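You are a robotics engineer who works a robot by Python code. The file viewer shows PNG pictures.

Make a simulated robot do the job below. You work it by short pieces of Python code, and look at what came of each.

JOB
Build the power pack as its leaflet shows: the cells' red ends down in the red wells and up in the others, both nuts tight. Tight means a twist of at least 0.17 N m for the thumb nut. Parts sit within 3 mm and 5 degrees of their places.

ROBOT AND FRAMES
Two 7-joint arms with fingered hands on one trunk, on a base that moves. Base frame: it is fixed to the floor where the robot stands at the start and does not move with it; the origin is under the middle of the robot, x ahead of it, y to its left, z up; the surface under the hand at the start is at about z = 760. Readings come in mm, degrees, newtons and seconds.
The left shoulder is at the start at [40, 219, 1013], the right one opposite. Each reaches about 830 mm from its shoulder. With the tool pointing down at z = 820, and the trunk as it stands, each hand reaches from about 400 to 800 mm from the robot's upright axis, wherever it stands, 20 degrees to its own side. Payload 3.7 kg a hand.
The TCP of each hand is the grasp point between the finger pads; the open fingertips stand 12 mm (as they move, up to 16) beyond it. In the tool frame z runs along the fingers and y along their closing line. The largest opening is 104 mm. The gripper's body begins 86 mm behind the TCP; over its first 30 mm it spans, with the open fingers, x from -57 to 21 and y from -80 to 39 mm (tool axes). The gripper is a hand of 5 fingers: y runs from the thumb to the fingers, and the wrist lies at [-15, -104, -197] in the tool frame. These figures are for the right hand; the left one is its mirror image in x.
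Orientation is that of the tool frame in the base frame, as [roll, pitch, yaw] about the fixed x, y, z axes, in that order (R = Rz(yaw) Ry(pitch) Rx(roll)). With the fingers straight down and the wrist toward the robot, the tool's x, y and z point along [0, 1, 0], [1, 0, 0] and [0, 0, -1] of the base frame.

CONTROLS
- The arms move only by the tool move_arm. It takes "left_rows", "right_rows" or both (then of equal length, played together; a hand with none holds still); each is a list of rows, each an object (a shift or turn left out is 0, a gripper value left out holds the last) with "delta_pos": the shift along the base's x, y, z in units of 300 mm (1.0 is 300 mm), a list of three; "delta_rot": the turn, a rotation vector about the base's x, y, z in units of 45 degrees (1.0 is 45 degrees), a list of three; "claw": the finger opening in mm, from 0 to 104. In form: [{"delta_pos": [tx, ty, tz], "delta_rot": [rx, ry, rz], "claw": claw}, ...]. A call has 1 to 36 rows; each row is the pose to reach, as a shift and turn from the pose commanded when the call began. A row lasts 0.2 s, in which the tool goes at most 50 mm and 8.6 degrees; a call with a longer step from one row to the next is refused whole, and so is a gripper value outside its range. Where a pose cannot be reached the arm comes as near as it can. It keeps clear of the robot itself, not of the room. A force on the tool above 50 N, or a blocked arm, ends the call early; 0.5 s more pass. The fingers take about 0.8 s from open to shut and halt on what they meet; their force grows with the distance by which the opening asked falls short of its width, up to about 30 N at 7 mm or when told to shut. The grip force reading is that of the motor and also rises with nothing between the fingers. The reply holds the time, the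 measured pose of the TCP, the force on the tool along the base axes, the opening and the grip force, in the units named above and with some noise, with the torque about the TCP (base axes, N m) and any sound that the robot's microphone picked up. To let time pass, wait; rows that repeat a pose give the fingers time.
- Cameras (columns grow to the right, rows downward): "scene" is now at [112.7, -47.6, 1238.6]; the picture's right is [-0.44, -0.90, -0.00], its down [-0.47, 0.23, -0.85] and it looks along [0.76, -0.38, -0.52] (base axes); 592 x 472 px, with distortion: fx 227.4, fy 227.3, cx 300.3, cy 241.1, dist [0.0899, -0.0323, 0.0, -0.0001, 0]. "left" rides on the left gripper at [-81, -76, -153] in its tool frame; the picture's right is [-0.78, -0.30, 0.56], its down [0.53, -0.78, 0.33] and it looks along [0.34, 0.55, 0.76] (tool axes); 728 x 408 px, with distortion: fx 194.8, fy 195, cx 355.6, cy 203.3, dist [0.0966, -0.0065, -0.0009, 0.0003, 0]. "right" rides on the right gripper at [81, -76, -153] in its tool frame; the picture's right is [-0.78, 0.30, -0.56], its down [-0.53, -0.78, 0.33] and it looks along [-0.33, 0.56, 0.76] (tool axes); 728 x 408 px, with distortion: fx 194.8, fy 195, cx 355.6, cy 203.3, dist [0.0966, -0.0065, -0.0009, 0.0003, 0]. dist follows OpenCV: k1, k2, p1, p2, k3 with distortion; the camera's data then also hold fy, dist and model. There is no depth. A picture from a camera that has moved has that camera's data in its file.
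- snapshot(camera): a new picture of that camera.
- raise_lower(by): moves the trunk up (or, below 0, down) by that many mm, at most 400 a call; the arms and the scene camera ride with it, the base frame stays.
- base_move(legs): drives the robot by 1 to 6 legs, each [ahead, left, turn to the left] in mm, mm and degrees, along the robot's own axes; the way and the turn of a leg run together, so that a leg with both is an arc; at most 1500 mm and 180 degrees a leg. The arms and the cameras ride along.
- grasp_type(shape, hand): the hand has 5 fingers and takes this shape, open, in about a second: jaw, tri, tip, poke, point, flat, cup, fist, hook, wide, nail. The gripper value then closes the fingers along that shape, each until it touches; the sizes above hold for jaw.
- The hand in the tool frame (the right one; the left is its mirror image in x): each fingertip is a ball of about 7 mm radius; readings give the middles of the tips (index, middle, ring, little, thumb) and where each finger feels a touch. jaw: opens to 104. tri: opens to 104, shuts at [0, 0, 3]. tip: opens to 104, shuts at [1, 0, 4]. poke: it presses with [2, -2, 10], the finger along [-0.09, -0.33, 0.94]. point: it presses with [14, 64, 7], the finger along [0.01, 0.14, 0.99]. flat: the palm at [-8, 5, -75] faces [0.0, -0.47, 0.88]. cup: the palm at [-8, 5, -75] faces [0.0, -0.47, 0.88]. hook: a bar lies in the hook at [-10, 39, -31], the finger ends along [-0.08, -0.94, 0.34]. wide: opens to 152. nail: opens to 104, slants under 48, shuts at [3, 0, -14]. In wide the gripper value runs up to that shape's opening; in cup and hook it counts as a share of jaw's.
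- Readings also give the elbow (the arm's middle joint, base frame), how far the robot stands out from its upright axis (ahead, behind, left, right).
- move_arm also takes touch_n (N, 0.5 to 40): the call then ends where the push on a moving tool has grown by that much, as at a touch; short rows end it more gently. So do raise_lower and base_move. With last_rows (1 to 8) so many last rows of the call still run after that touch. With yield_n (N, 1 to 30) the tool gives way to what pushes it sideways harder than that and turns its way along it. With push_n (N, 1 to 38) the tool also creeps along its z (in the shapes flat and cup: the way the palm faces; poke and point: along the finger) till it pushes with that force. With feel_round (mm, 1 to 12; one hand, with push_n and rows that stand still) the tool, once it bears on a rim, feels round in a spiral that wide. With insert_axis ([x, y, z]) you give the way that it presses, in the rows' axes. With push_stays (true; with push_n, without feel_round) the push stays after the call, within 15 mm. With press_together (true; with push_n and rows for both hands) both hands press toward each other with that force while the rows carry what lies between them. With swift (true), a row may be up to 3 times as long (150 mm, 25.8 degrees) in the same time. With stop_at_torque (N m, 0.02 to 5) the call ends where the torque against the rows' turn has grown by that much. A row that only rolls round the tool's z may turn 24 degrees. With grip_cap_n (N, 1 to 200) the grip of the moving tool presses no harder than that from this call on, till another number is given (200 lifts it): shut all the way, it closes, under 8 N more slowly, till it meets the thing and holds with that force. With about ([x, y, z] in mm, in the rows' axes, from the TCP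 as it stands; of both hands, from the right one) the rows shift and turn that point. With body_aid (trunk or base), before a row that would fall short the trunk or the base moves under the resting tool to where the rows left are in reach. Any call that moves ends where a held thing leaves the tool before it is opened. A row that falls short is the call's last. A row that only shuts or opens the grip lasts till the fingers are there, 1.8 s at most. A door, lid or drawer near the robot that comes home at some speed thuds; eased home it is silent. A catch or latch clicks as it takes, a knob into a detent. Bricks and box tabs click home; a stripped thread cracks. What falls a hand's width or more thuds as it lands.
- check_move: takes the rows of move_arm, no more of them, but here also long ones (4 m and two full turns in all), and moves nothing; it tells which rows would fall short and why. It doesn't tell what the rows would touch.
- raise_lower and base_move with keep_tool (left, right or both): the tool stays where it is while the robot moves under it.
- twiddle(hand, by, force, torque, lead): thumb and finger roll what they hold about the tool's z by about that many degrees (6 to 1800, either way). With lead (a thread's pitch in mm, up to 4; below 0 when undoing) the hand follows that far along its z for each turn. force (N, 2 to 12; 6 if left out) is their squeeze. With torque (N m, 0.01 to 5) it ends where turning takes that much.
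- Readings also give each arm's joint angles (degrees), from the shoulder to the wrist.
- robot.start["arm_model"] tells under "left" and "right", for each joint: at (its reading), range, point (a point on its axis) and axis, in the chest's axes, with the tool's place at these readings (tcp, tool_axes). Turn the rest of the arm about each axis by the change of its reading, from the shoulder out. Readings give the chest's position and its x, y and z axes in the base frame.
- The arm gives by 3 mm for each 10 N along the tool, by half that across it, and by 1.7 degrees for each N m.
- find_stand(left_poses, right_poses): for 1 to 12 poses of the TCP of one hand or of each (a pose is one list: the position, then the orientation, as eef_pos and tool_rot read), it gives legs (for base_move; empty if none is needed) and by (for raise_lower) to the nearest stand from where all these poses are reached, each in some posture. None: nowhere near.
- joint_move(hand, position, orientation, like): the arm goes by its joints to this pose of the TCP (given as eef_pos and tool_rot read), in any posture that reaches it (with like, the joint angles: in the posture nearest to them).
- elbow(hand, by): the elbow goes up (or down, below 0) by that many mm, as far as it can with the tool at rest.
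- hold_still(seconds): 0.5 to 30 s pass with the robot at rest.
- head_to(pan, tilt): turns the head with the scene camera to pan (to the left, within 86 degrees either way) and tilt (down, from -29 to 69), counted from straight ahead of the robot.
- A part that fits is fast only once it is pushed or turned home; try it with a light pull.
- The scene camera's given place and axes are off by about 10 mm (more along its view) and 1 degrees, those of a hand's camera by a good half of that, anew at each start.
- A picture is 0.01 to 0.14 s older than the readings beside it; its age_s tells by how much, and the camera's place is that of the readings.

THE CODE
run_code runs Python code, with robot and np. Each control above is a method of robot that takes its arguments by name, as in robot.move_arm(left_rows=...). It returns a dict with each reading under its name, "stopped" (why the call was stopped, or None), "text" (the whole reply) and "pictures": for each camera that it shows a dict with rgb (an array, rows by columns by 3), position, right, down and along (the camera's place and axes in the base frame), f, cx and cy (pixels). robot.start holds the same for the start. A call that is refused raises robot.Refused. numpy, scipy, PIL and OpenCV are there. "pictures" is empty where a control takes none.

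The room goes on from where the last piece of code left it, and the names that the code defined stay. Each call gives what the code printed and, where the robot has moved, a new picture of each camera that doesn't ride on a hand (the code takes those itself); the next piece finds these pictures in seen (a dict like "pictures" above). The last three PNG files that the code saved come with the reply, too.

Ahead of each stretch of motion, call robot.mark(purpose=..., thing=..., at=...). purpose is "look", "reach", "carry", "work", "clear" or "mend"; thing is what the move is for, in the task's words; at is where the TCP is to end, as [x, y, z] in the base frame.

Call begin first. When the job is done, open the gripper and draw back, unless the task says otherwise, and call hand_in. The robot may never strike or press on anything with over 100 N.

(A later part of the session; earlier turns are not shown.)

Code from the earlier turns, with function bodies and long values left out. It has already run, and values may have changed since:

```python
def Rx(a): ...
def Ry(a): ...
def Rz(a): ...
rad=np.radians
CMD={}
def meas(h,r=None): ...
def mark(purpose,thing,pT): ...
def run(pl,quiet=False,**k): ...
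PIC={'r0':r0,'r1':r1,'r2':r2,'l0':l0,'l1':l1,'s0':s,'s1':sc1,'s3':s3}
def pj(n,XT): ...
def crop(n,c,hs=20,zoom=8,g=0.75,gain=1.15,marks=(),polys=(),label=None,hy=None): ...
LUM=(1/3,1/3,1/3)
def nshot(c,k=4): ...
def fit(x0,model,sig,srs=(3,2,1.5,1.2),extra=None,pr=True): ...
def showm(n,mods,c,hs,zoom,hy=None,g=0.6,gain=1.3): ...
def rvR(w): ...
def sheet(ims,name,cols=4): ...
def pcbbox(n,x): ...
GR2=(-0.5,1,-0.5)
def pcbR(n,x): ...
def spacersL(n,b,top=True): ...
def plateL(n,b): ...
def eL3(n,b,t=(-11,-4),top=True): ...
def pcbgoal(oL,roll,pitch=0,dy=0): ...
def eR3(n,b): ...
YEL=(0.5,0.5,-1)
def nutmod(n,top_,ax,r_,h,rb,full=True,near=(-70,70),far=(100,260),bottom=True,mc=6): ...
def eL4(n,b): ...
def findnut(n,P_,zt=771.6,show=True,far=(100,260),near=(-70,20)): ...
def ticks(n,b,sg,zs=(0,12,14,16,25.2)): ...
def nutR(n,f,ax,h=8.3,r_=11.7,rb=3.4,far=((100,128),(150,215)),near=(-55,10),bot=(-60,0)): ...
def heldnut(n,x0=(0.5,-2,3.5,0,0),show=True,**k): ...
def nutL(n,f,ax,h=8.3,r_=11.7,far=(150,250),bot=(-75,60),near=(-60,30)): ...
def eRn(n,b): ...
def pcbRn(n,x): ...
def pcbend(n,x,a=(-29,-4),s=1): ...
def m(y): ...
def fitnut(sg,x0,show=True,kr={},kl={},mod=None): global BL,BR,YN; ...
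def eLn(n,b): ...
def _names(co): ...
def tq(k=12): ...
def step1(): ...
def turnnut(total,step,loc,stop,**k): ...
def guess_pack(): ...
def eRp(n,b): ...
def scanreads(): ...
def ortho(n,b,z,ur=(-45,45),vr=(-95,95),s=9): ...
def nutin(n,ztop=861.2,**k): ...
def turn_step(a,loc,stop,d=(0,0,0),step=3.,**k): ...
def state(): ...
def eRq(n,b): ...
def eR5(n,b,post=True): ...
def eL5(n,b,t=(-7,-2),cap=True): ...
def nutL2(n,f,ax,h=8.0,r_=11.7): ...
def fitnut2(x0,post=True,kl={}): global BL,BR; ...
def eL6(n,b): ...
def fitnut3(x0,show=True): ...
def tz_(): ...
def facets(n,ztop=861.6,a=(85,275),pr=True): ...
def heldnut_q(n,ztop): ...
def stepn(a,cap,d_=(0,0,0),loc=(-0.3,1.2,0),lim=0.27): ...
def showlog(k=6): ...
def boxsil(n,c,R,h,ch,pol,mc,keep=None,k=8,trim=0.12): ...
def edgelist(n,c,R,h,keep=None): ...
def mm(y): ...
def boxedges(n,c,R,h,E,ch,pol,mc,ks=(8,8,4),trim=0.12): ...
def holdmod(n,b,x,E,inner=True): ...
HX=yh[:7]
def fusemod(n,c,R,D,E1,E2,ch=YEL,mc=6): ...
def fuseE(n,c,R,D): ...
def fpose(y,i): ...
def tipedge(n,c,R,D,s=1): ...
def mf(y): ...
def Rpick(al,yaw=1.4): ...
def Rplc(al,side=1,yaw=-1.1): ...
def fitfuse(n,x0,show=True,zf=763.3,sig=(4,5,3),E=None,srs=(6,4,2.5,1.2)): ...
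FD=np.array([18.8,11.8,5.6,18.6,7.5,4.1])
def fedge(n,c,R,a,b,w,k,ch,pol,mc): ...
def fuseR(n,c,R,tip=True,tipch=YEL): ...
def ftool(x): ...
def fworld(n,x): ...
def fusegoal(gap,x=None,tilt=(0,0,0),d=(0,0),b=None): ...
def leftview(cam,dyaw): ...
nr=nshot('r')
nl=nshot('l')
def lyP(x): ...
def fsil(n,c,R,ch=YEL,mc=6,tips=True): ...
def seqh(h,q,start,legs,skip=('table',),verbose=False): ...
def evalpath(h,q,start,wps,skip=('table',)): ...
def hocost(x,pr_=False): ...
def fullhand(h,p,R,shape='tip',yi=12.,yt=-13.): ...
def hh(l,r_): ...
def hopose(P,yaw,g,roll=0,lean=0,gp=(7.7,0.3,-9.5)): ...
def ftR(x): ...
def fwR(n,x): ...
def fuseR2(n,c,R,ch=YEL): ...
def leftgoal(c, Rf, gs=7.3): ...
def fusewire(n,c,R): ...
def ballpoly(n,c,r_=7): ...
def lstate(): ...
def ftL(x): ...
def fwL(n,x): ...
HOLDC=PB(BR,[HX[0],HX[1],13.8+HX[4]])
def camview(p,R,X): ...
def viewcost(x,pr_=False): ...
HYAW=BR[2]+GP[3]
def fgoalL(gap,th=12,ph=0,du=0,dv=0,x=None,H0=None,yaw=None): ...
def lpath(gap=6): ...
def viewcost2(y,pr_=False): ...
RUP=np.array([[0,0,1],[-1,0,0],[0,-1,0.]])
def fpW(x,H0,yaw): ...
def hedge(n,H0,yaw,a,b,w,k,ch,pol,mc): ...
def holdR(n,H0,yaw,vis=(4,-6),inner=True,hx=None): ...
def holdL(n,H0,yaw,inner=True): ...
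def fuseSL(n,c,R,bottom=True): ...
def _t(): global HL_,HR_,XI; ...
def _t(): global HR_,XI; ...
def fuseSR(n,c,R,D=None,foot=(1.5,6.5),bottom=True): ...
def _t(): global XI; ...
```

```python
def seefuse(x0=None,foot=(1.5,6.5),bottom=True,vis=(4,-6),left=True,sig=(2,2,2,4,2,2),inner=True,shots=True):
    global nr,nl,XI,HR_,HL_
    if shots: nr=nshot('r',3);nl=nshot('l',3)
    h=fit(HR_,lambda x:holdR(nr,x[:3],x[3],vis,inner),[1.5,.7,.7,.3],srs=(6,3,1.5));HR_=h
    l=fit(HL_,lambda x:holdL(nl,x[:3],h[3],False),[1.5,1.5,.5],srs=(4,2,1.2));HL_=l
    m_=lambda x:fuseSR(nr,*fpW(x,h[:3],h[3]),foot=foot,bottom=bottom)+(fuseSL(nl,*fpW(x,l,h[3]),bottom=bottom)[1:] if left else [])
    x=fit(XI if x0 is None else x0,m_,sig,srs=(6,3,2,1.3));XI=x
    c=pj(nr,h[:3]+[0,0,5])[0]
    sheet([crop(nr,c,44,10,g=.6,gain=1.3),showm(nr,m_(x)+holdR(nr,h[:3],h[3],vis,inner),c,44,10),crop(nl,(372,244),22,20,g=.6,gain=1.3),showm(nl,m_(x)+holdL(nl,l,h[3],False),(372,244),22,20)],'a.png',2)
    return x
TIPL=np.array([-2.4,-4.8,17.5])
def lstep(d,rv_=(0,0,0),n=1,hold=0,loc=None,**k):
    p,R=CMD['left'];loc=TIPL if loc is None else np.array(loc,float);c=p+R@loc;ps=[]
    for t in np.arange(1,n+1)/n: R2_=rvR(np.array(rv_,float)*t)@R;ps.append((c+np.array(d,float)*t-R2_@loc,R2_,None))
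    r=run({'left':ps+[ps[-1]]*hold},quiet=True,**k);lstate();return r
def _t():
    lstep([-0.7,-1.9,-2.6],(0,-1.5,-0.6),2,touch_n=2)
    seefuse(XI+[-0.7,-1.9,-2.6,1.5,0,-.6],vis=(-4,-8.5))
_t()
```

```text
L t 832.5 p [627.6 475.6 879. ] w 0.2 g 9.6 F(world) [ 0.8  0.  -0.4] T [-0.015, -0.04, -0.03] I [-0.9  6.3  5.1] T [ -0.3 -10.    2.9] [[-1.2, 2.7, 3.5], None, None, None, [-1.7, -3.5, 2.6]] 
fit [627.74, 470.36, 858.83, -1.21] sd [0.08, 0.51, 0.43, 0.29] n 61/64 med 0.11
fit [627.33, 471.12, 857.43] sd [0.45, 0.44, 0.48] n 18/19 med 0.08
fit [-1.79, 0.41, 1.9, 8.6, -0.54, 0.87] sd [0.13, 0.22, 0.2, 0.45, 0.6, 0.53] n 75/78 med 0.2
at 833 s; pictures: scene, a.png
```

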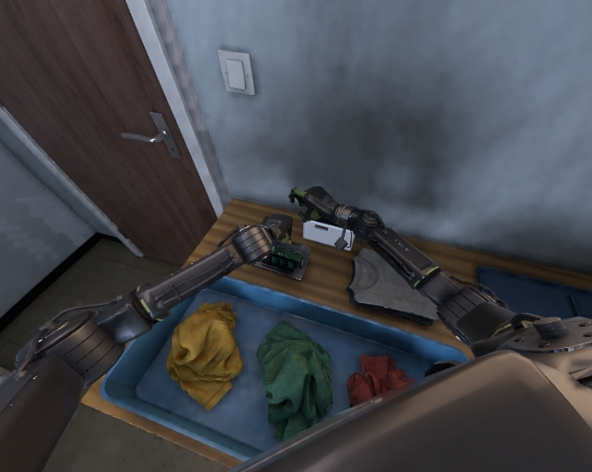

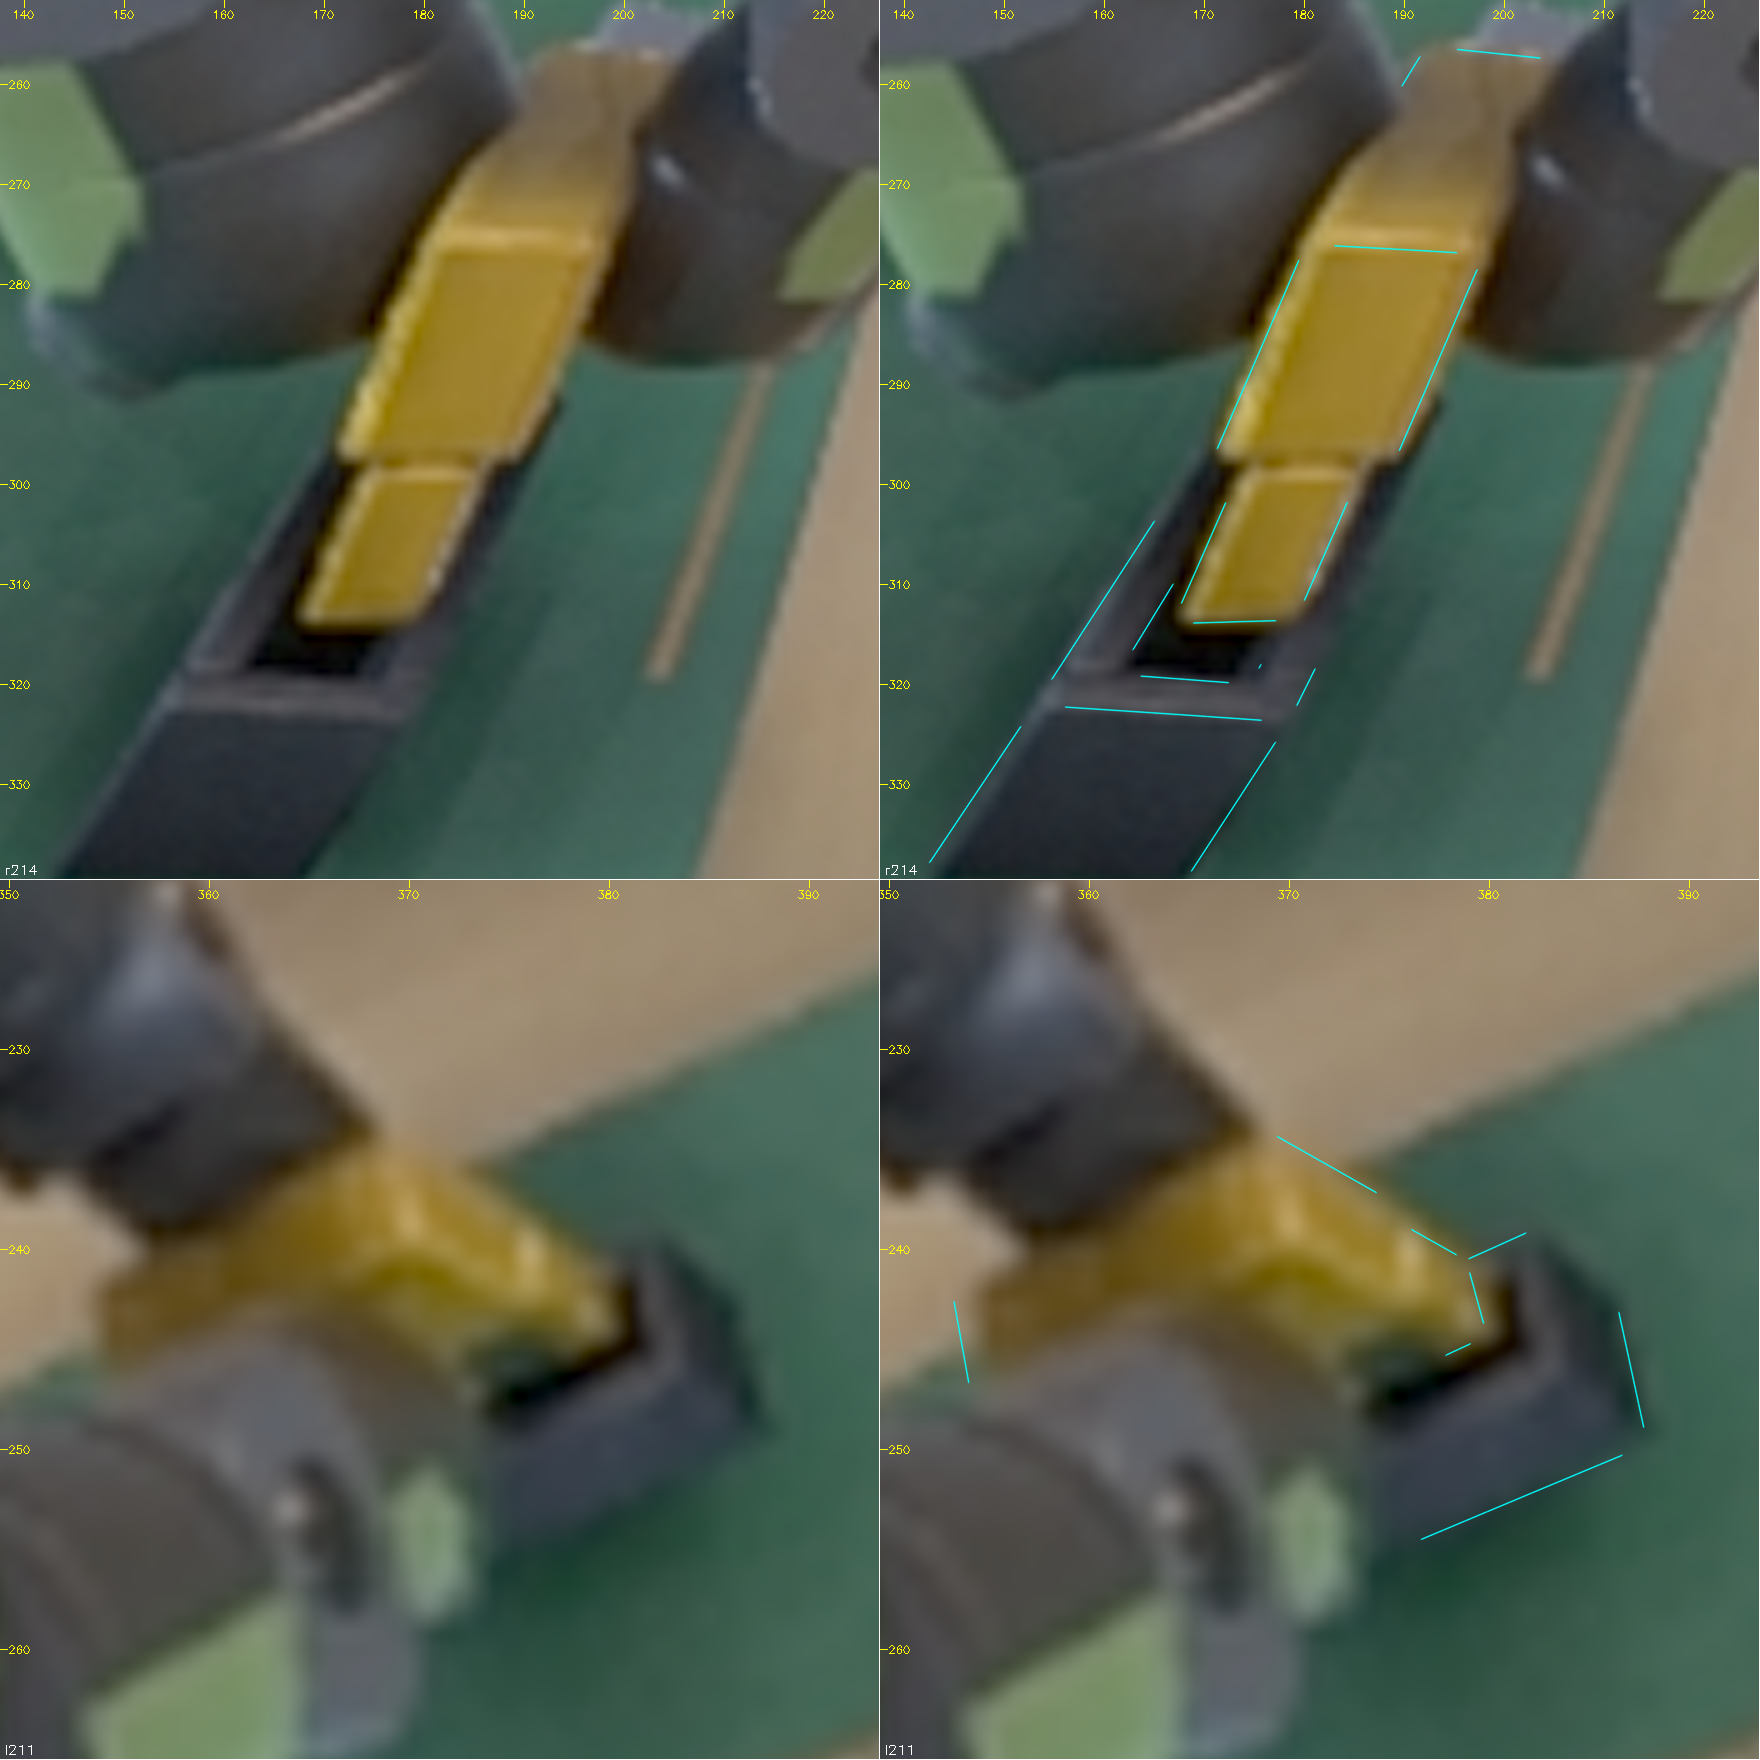

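```python
def _t():
    mark('work','fuse',CMD['left'][0]-[0,0,9])
    lstep([0.1,-0.1,-4.5],(0,0,0),5,touch_n=2.5)
    seefuse(XI+[0,0,-3,0,0,0],vis=(-5,-8.5),foot=(1.5,4.5),bottom=False,sig=(2,1,2,4,2,2))
_t()
```

```text
L t 834.1 p [627.5 473.4 876. ] w 0.6 g 9.1 F(world) [-0.3  0.9  1.3] T [0.004, -0.009, 0.0] I [-0.9  6.3  5.1] T [-0.4 -9.6  2. ] [[-0.5, 2.4, 4.7], None, None, None, [-0.7, -4.5, 3.0]] stopped in row 5 (left hand): the force on the tool changed by as much as was asked; the commanded pose now lies on the row's line, as far along as the tool got
fit [628.77, 470.42, 858.66, -1.25] sd [0.08, 0.52, 0.44, 0.3] n 37/64 med 0.11
fit [628.18, 471.32, 857.5] sd [0.47, 0.44, 0.48] n 17/19 med 0.08
fit [-3.24, 0.09, -1.01, 5.28, 1.29, 1.69] sd [0.14, 0.31, 0.23, 0.48, 0.74, 0.5] n 59/61 med 0.18
at 834 s; pictures: scene, a.png
```

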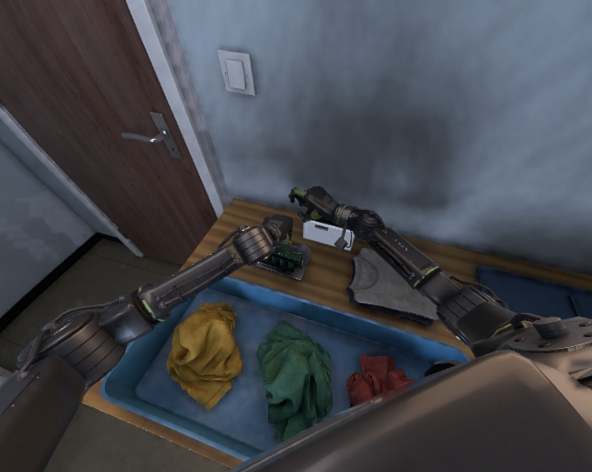

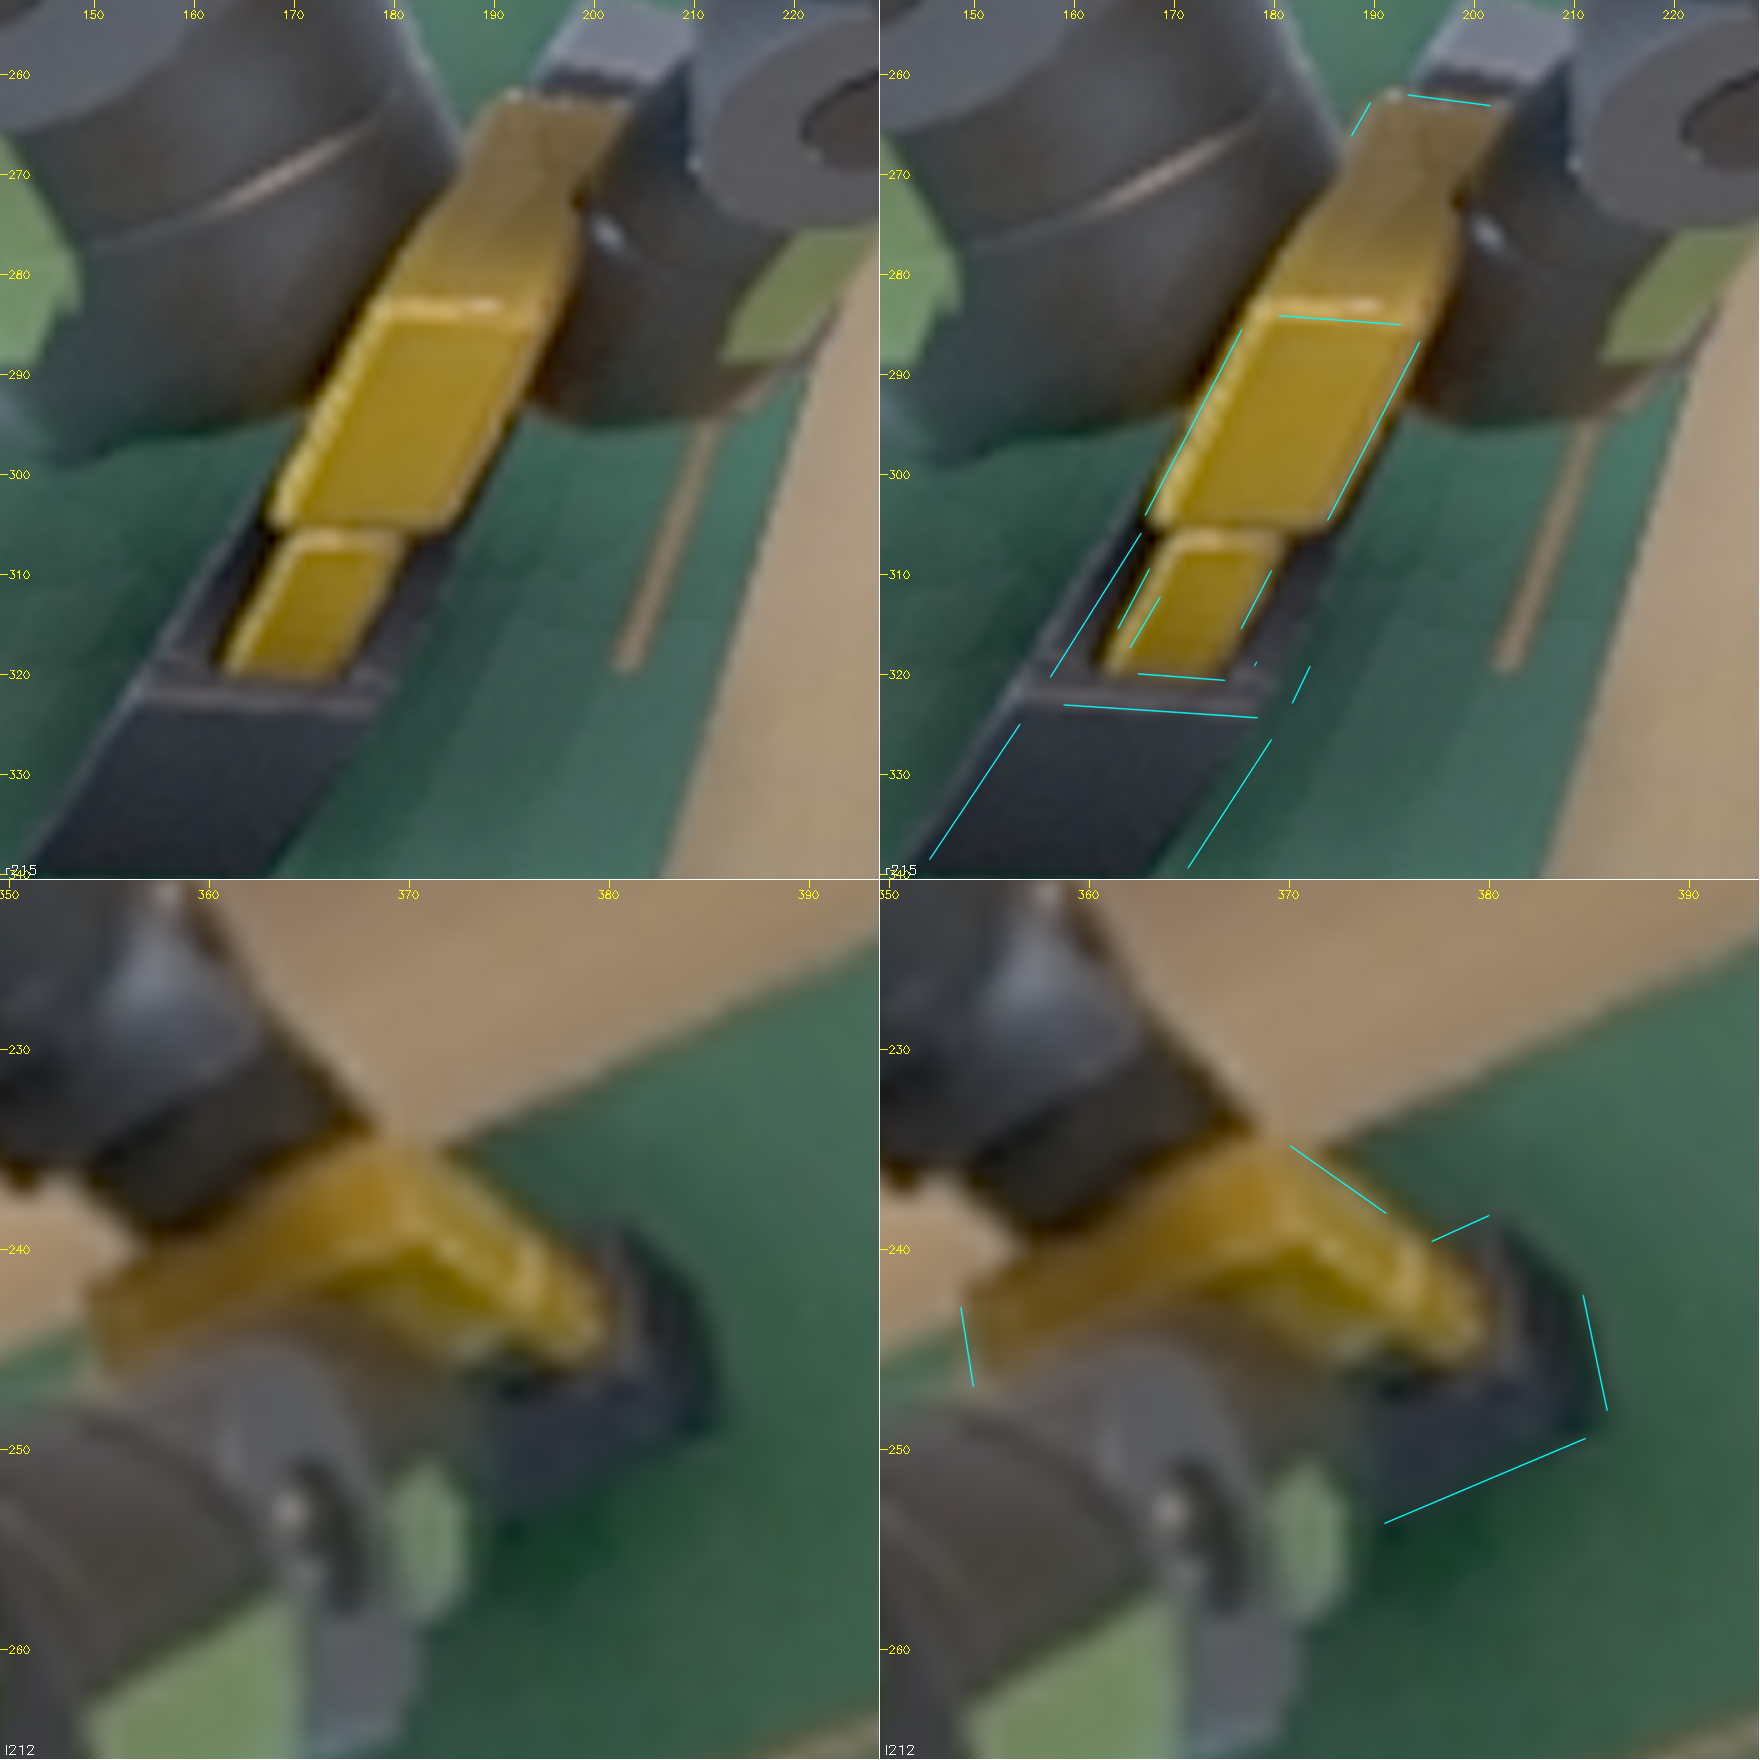

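```python
def _t():
    global HR_
    HR_=np.array([627.74,470.4,858.8,-1.22])
    seefuse([-2.2,0,-1,5.5,1,1.5],vis=(-8,-8.5),foot=(1.5,4.5),bottom=False,sig=(2,1,2,4,2,2),inner=False,shots=False)
_t()
```

```text
fit [627.64, 470.3, 858.77, -1.2] sd [0.12, 0.51, 0.44, 0.3] n 41/45 med 0.09
fit [628.22, 471.34, 857.51] sd [0.47, 0.44, 0.48] n 17/19 med 0.08
fit [-2.15, 0.85, -1.42, 5.18, 1.6, 1.84] sd [0.14, 0.33, 0.24, 0.48, 0.74, 0.51] n 59/61 med 0.17
at 834 s; pictures: a.png
```

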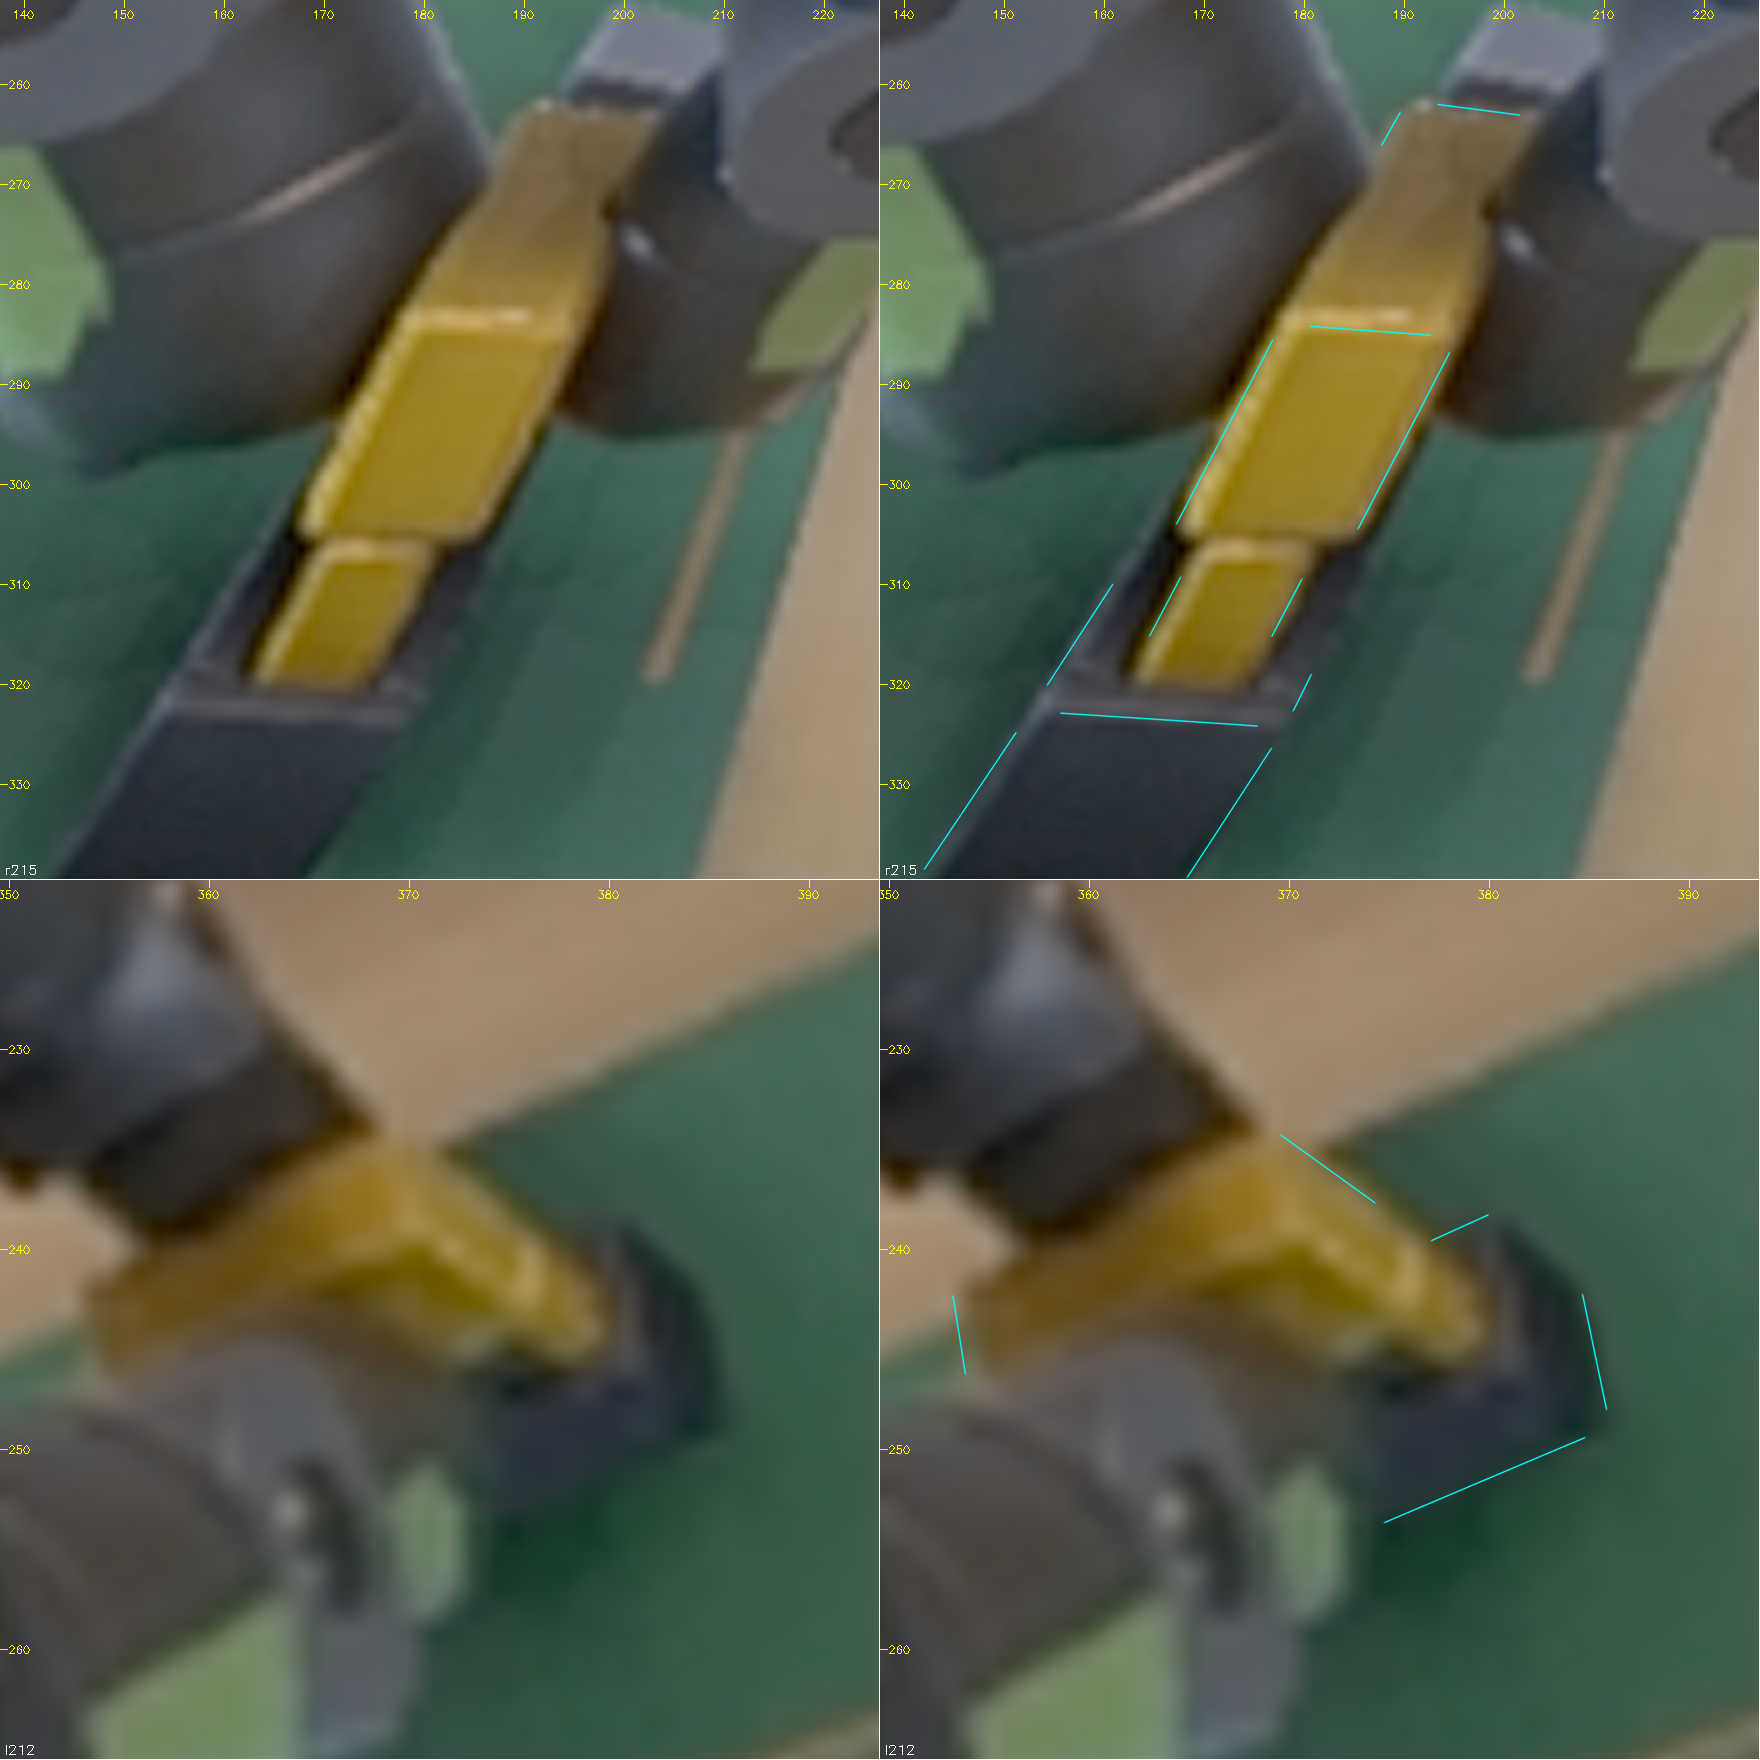

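```python
def _t():
    r=lstep([0,0,0],(-0.5,3.5,-0.8),3,hold=3,loc=[-2,-2.5,17],push_n=4,insert_axis=[0,0,-1],grip_cap_n=12,push_stays=True);print(r['text'].split('\n')[-1])
    seefuse(XI+[0,0,-1.5,-3,0,-.8],vis=(-8,-8.5),foot=None,bottom=False,sig=(1,1,3,4,2,2),inner=False)
_t()
```

```text
L t 835.5 p [627.4 474.1 876. ] w 0.0 g 12.8 F(world) [-2.4  1.4  4.1] T [0.024, 0.044, 0.02] I [-1.3  6.7  4.5] T [-1.5 -9.3  2.2] [[-1.4, 3.1, 4.3], None, None, None, [-1.1, -3.8, 3.6]] 
head pan, tilt: [-22.0, 51.9]
fit [627.74, 470.31, 858.91, -1.15] sd [0.11, 0.51, 0.43, 0.29] n 45/45 med 0.08
fit [628.71, 471.98, 857.56] sd [0.42, 0.41, 0.49] n 17/19 med 0.04
fit [-1.89, 0.54, -1.56, 1.57, 0.37, 0.61] sd [0.3, 0.31, 0.23, 1.01, 0.72, 0.6] n 43/47 med 0.15
at 836 s; pictures: scene, a.png
```

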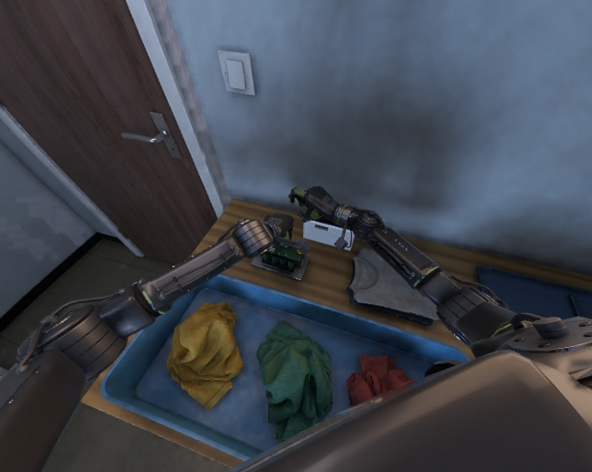

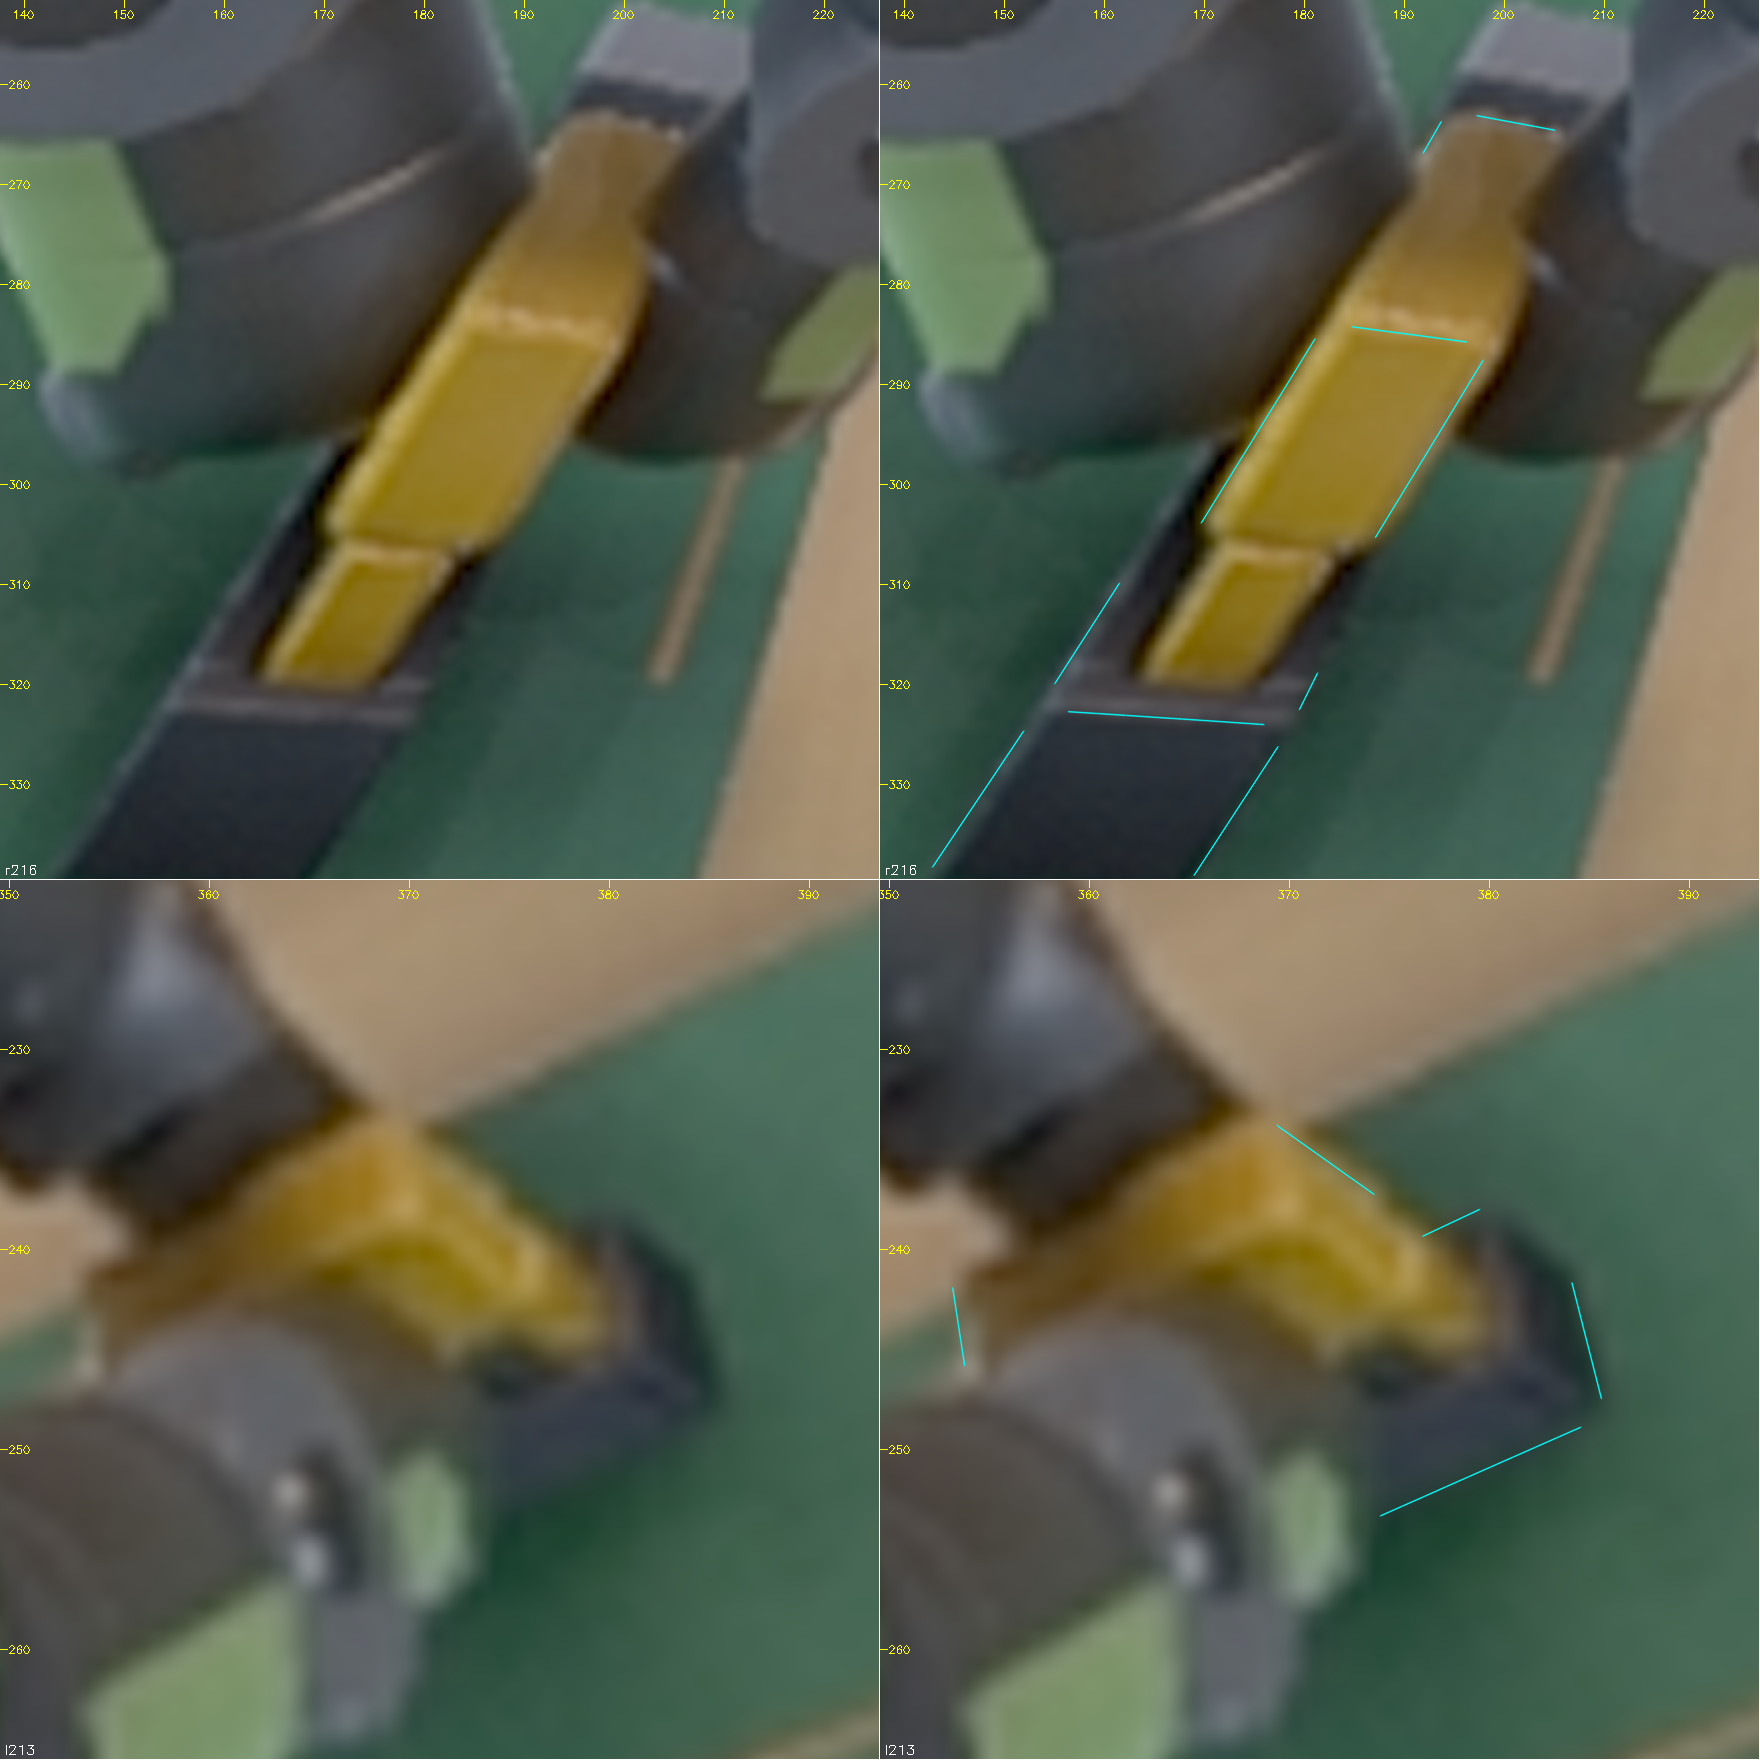

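```python
def _t():
    r=lstep([-0.7,0.3,0],(0,1.0,0),1,hold=5,loc=[-2,-2.5,10],push_n=9,insert_axis=[0,0,-1],grip_cap_n=18,push_stays=True);print([l for l in r['text'].split('\n') if 'sound' in l or 'click' in l or 'push' in l])
    seefuse(XI+[0,0,-(876-meas('left')[0][2])+1,-1,0,0],vis=(-8,-8.5),foot=None,bottom=False,sig=(1,1,3,4,2,2),inner=False)
_t()
```

```text
L t 836.9 p [628.2 474.2 873.1] w 0.0 g 18.2 F(world) [-1.3  0.4  7.8] T [0.027, 0.013, 0.01] I [-1.2  6.1  5.6] T [-0.6 -7.7  2.6] [[-1.6, 3.6, 4.5], None, None, None, [-0.6, -4.4, 2.7]] 
[]
fit [626.7, 470.57, 859.13, -1.14] sd [0.12, 0.51, 0.43, 0.29] n 43/45 med 0.06
fit [628.68, 471.93, 857.56] sd [0.51, 0.44, 0.49] n 13/19 med 0.09
fit [-1.91, 0.25, -3.16, 0.02, -1.07, 0.32] sd [0.3, 0.32, 0.26, 1.02, 0.85, 0.62] n 46/47 med 0.16
at 837 s; pictures: scene, a.png
```

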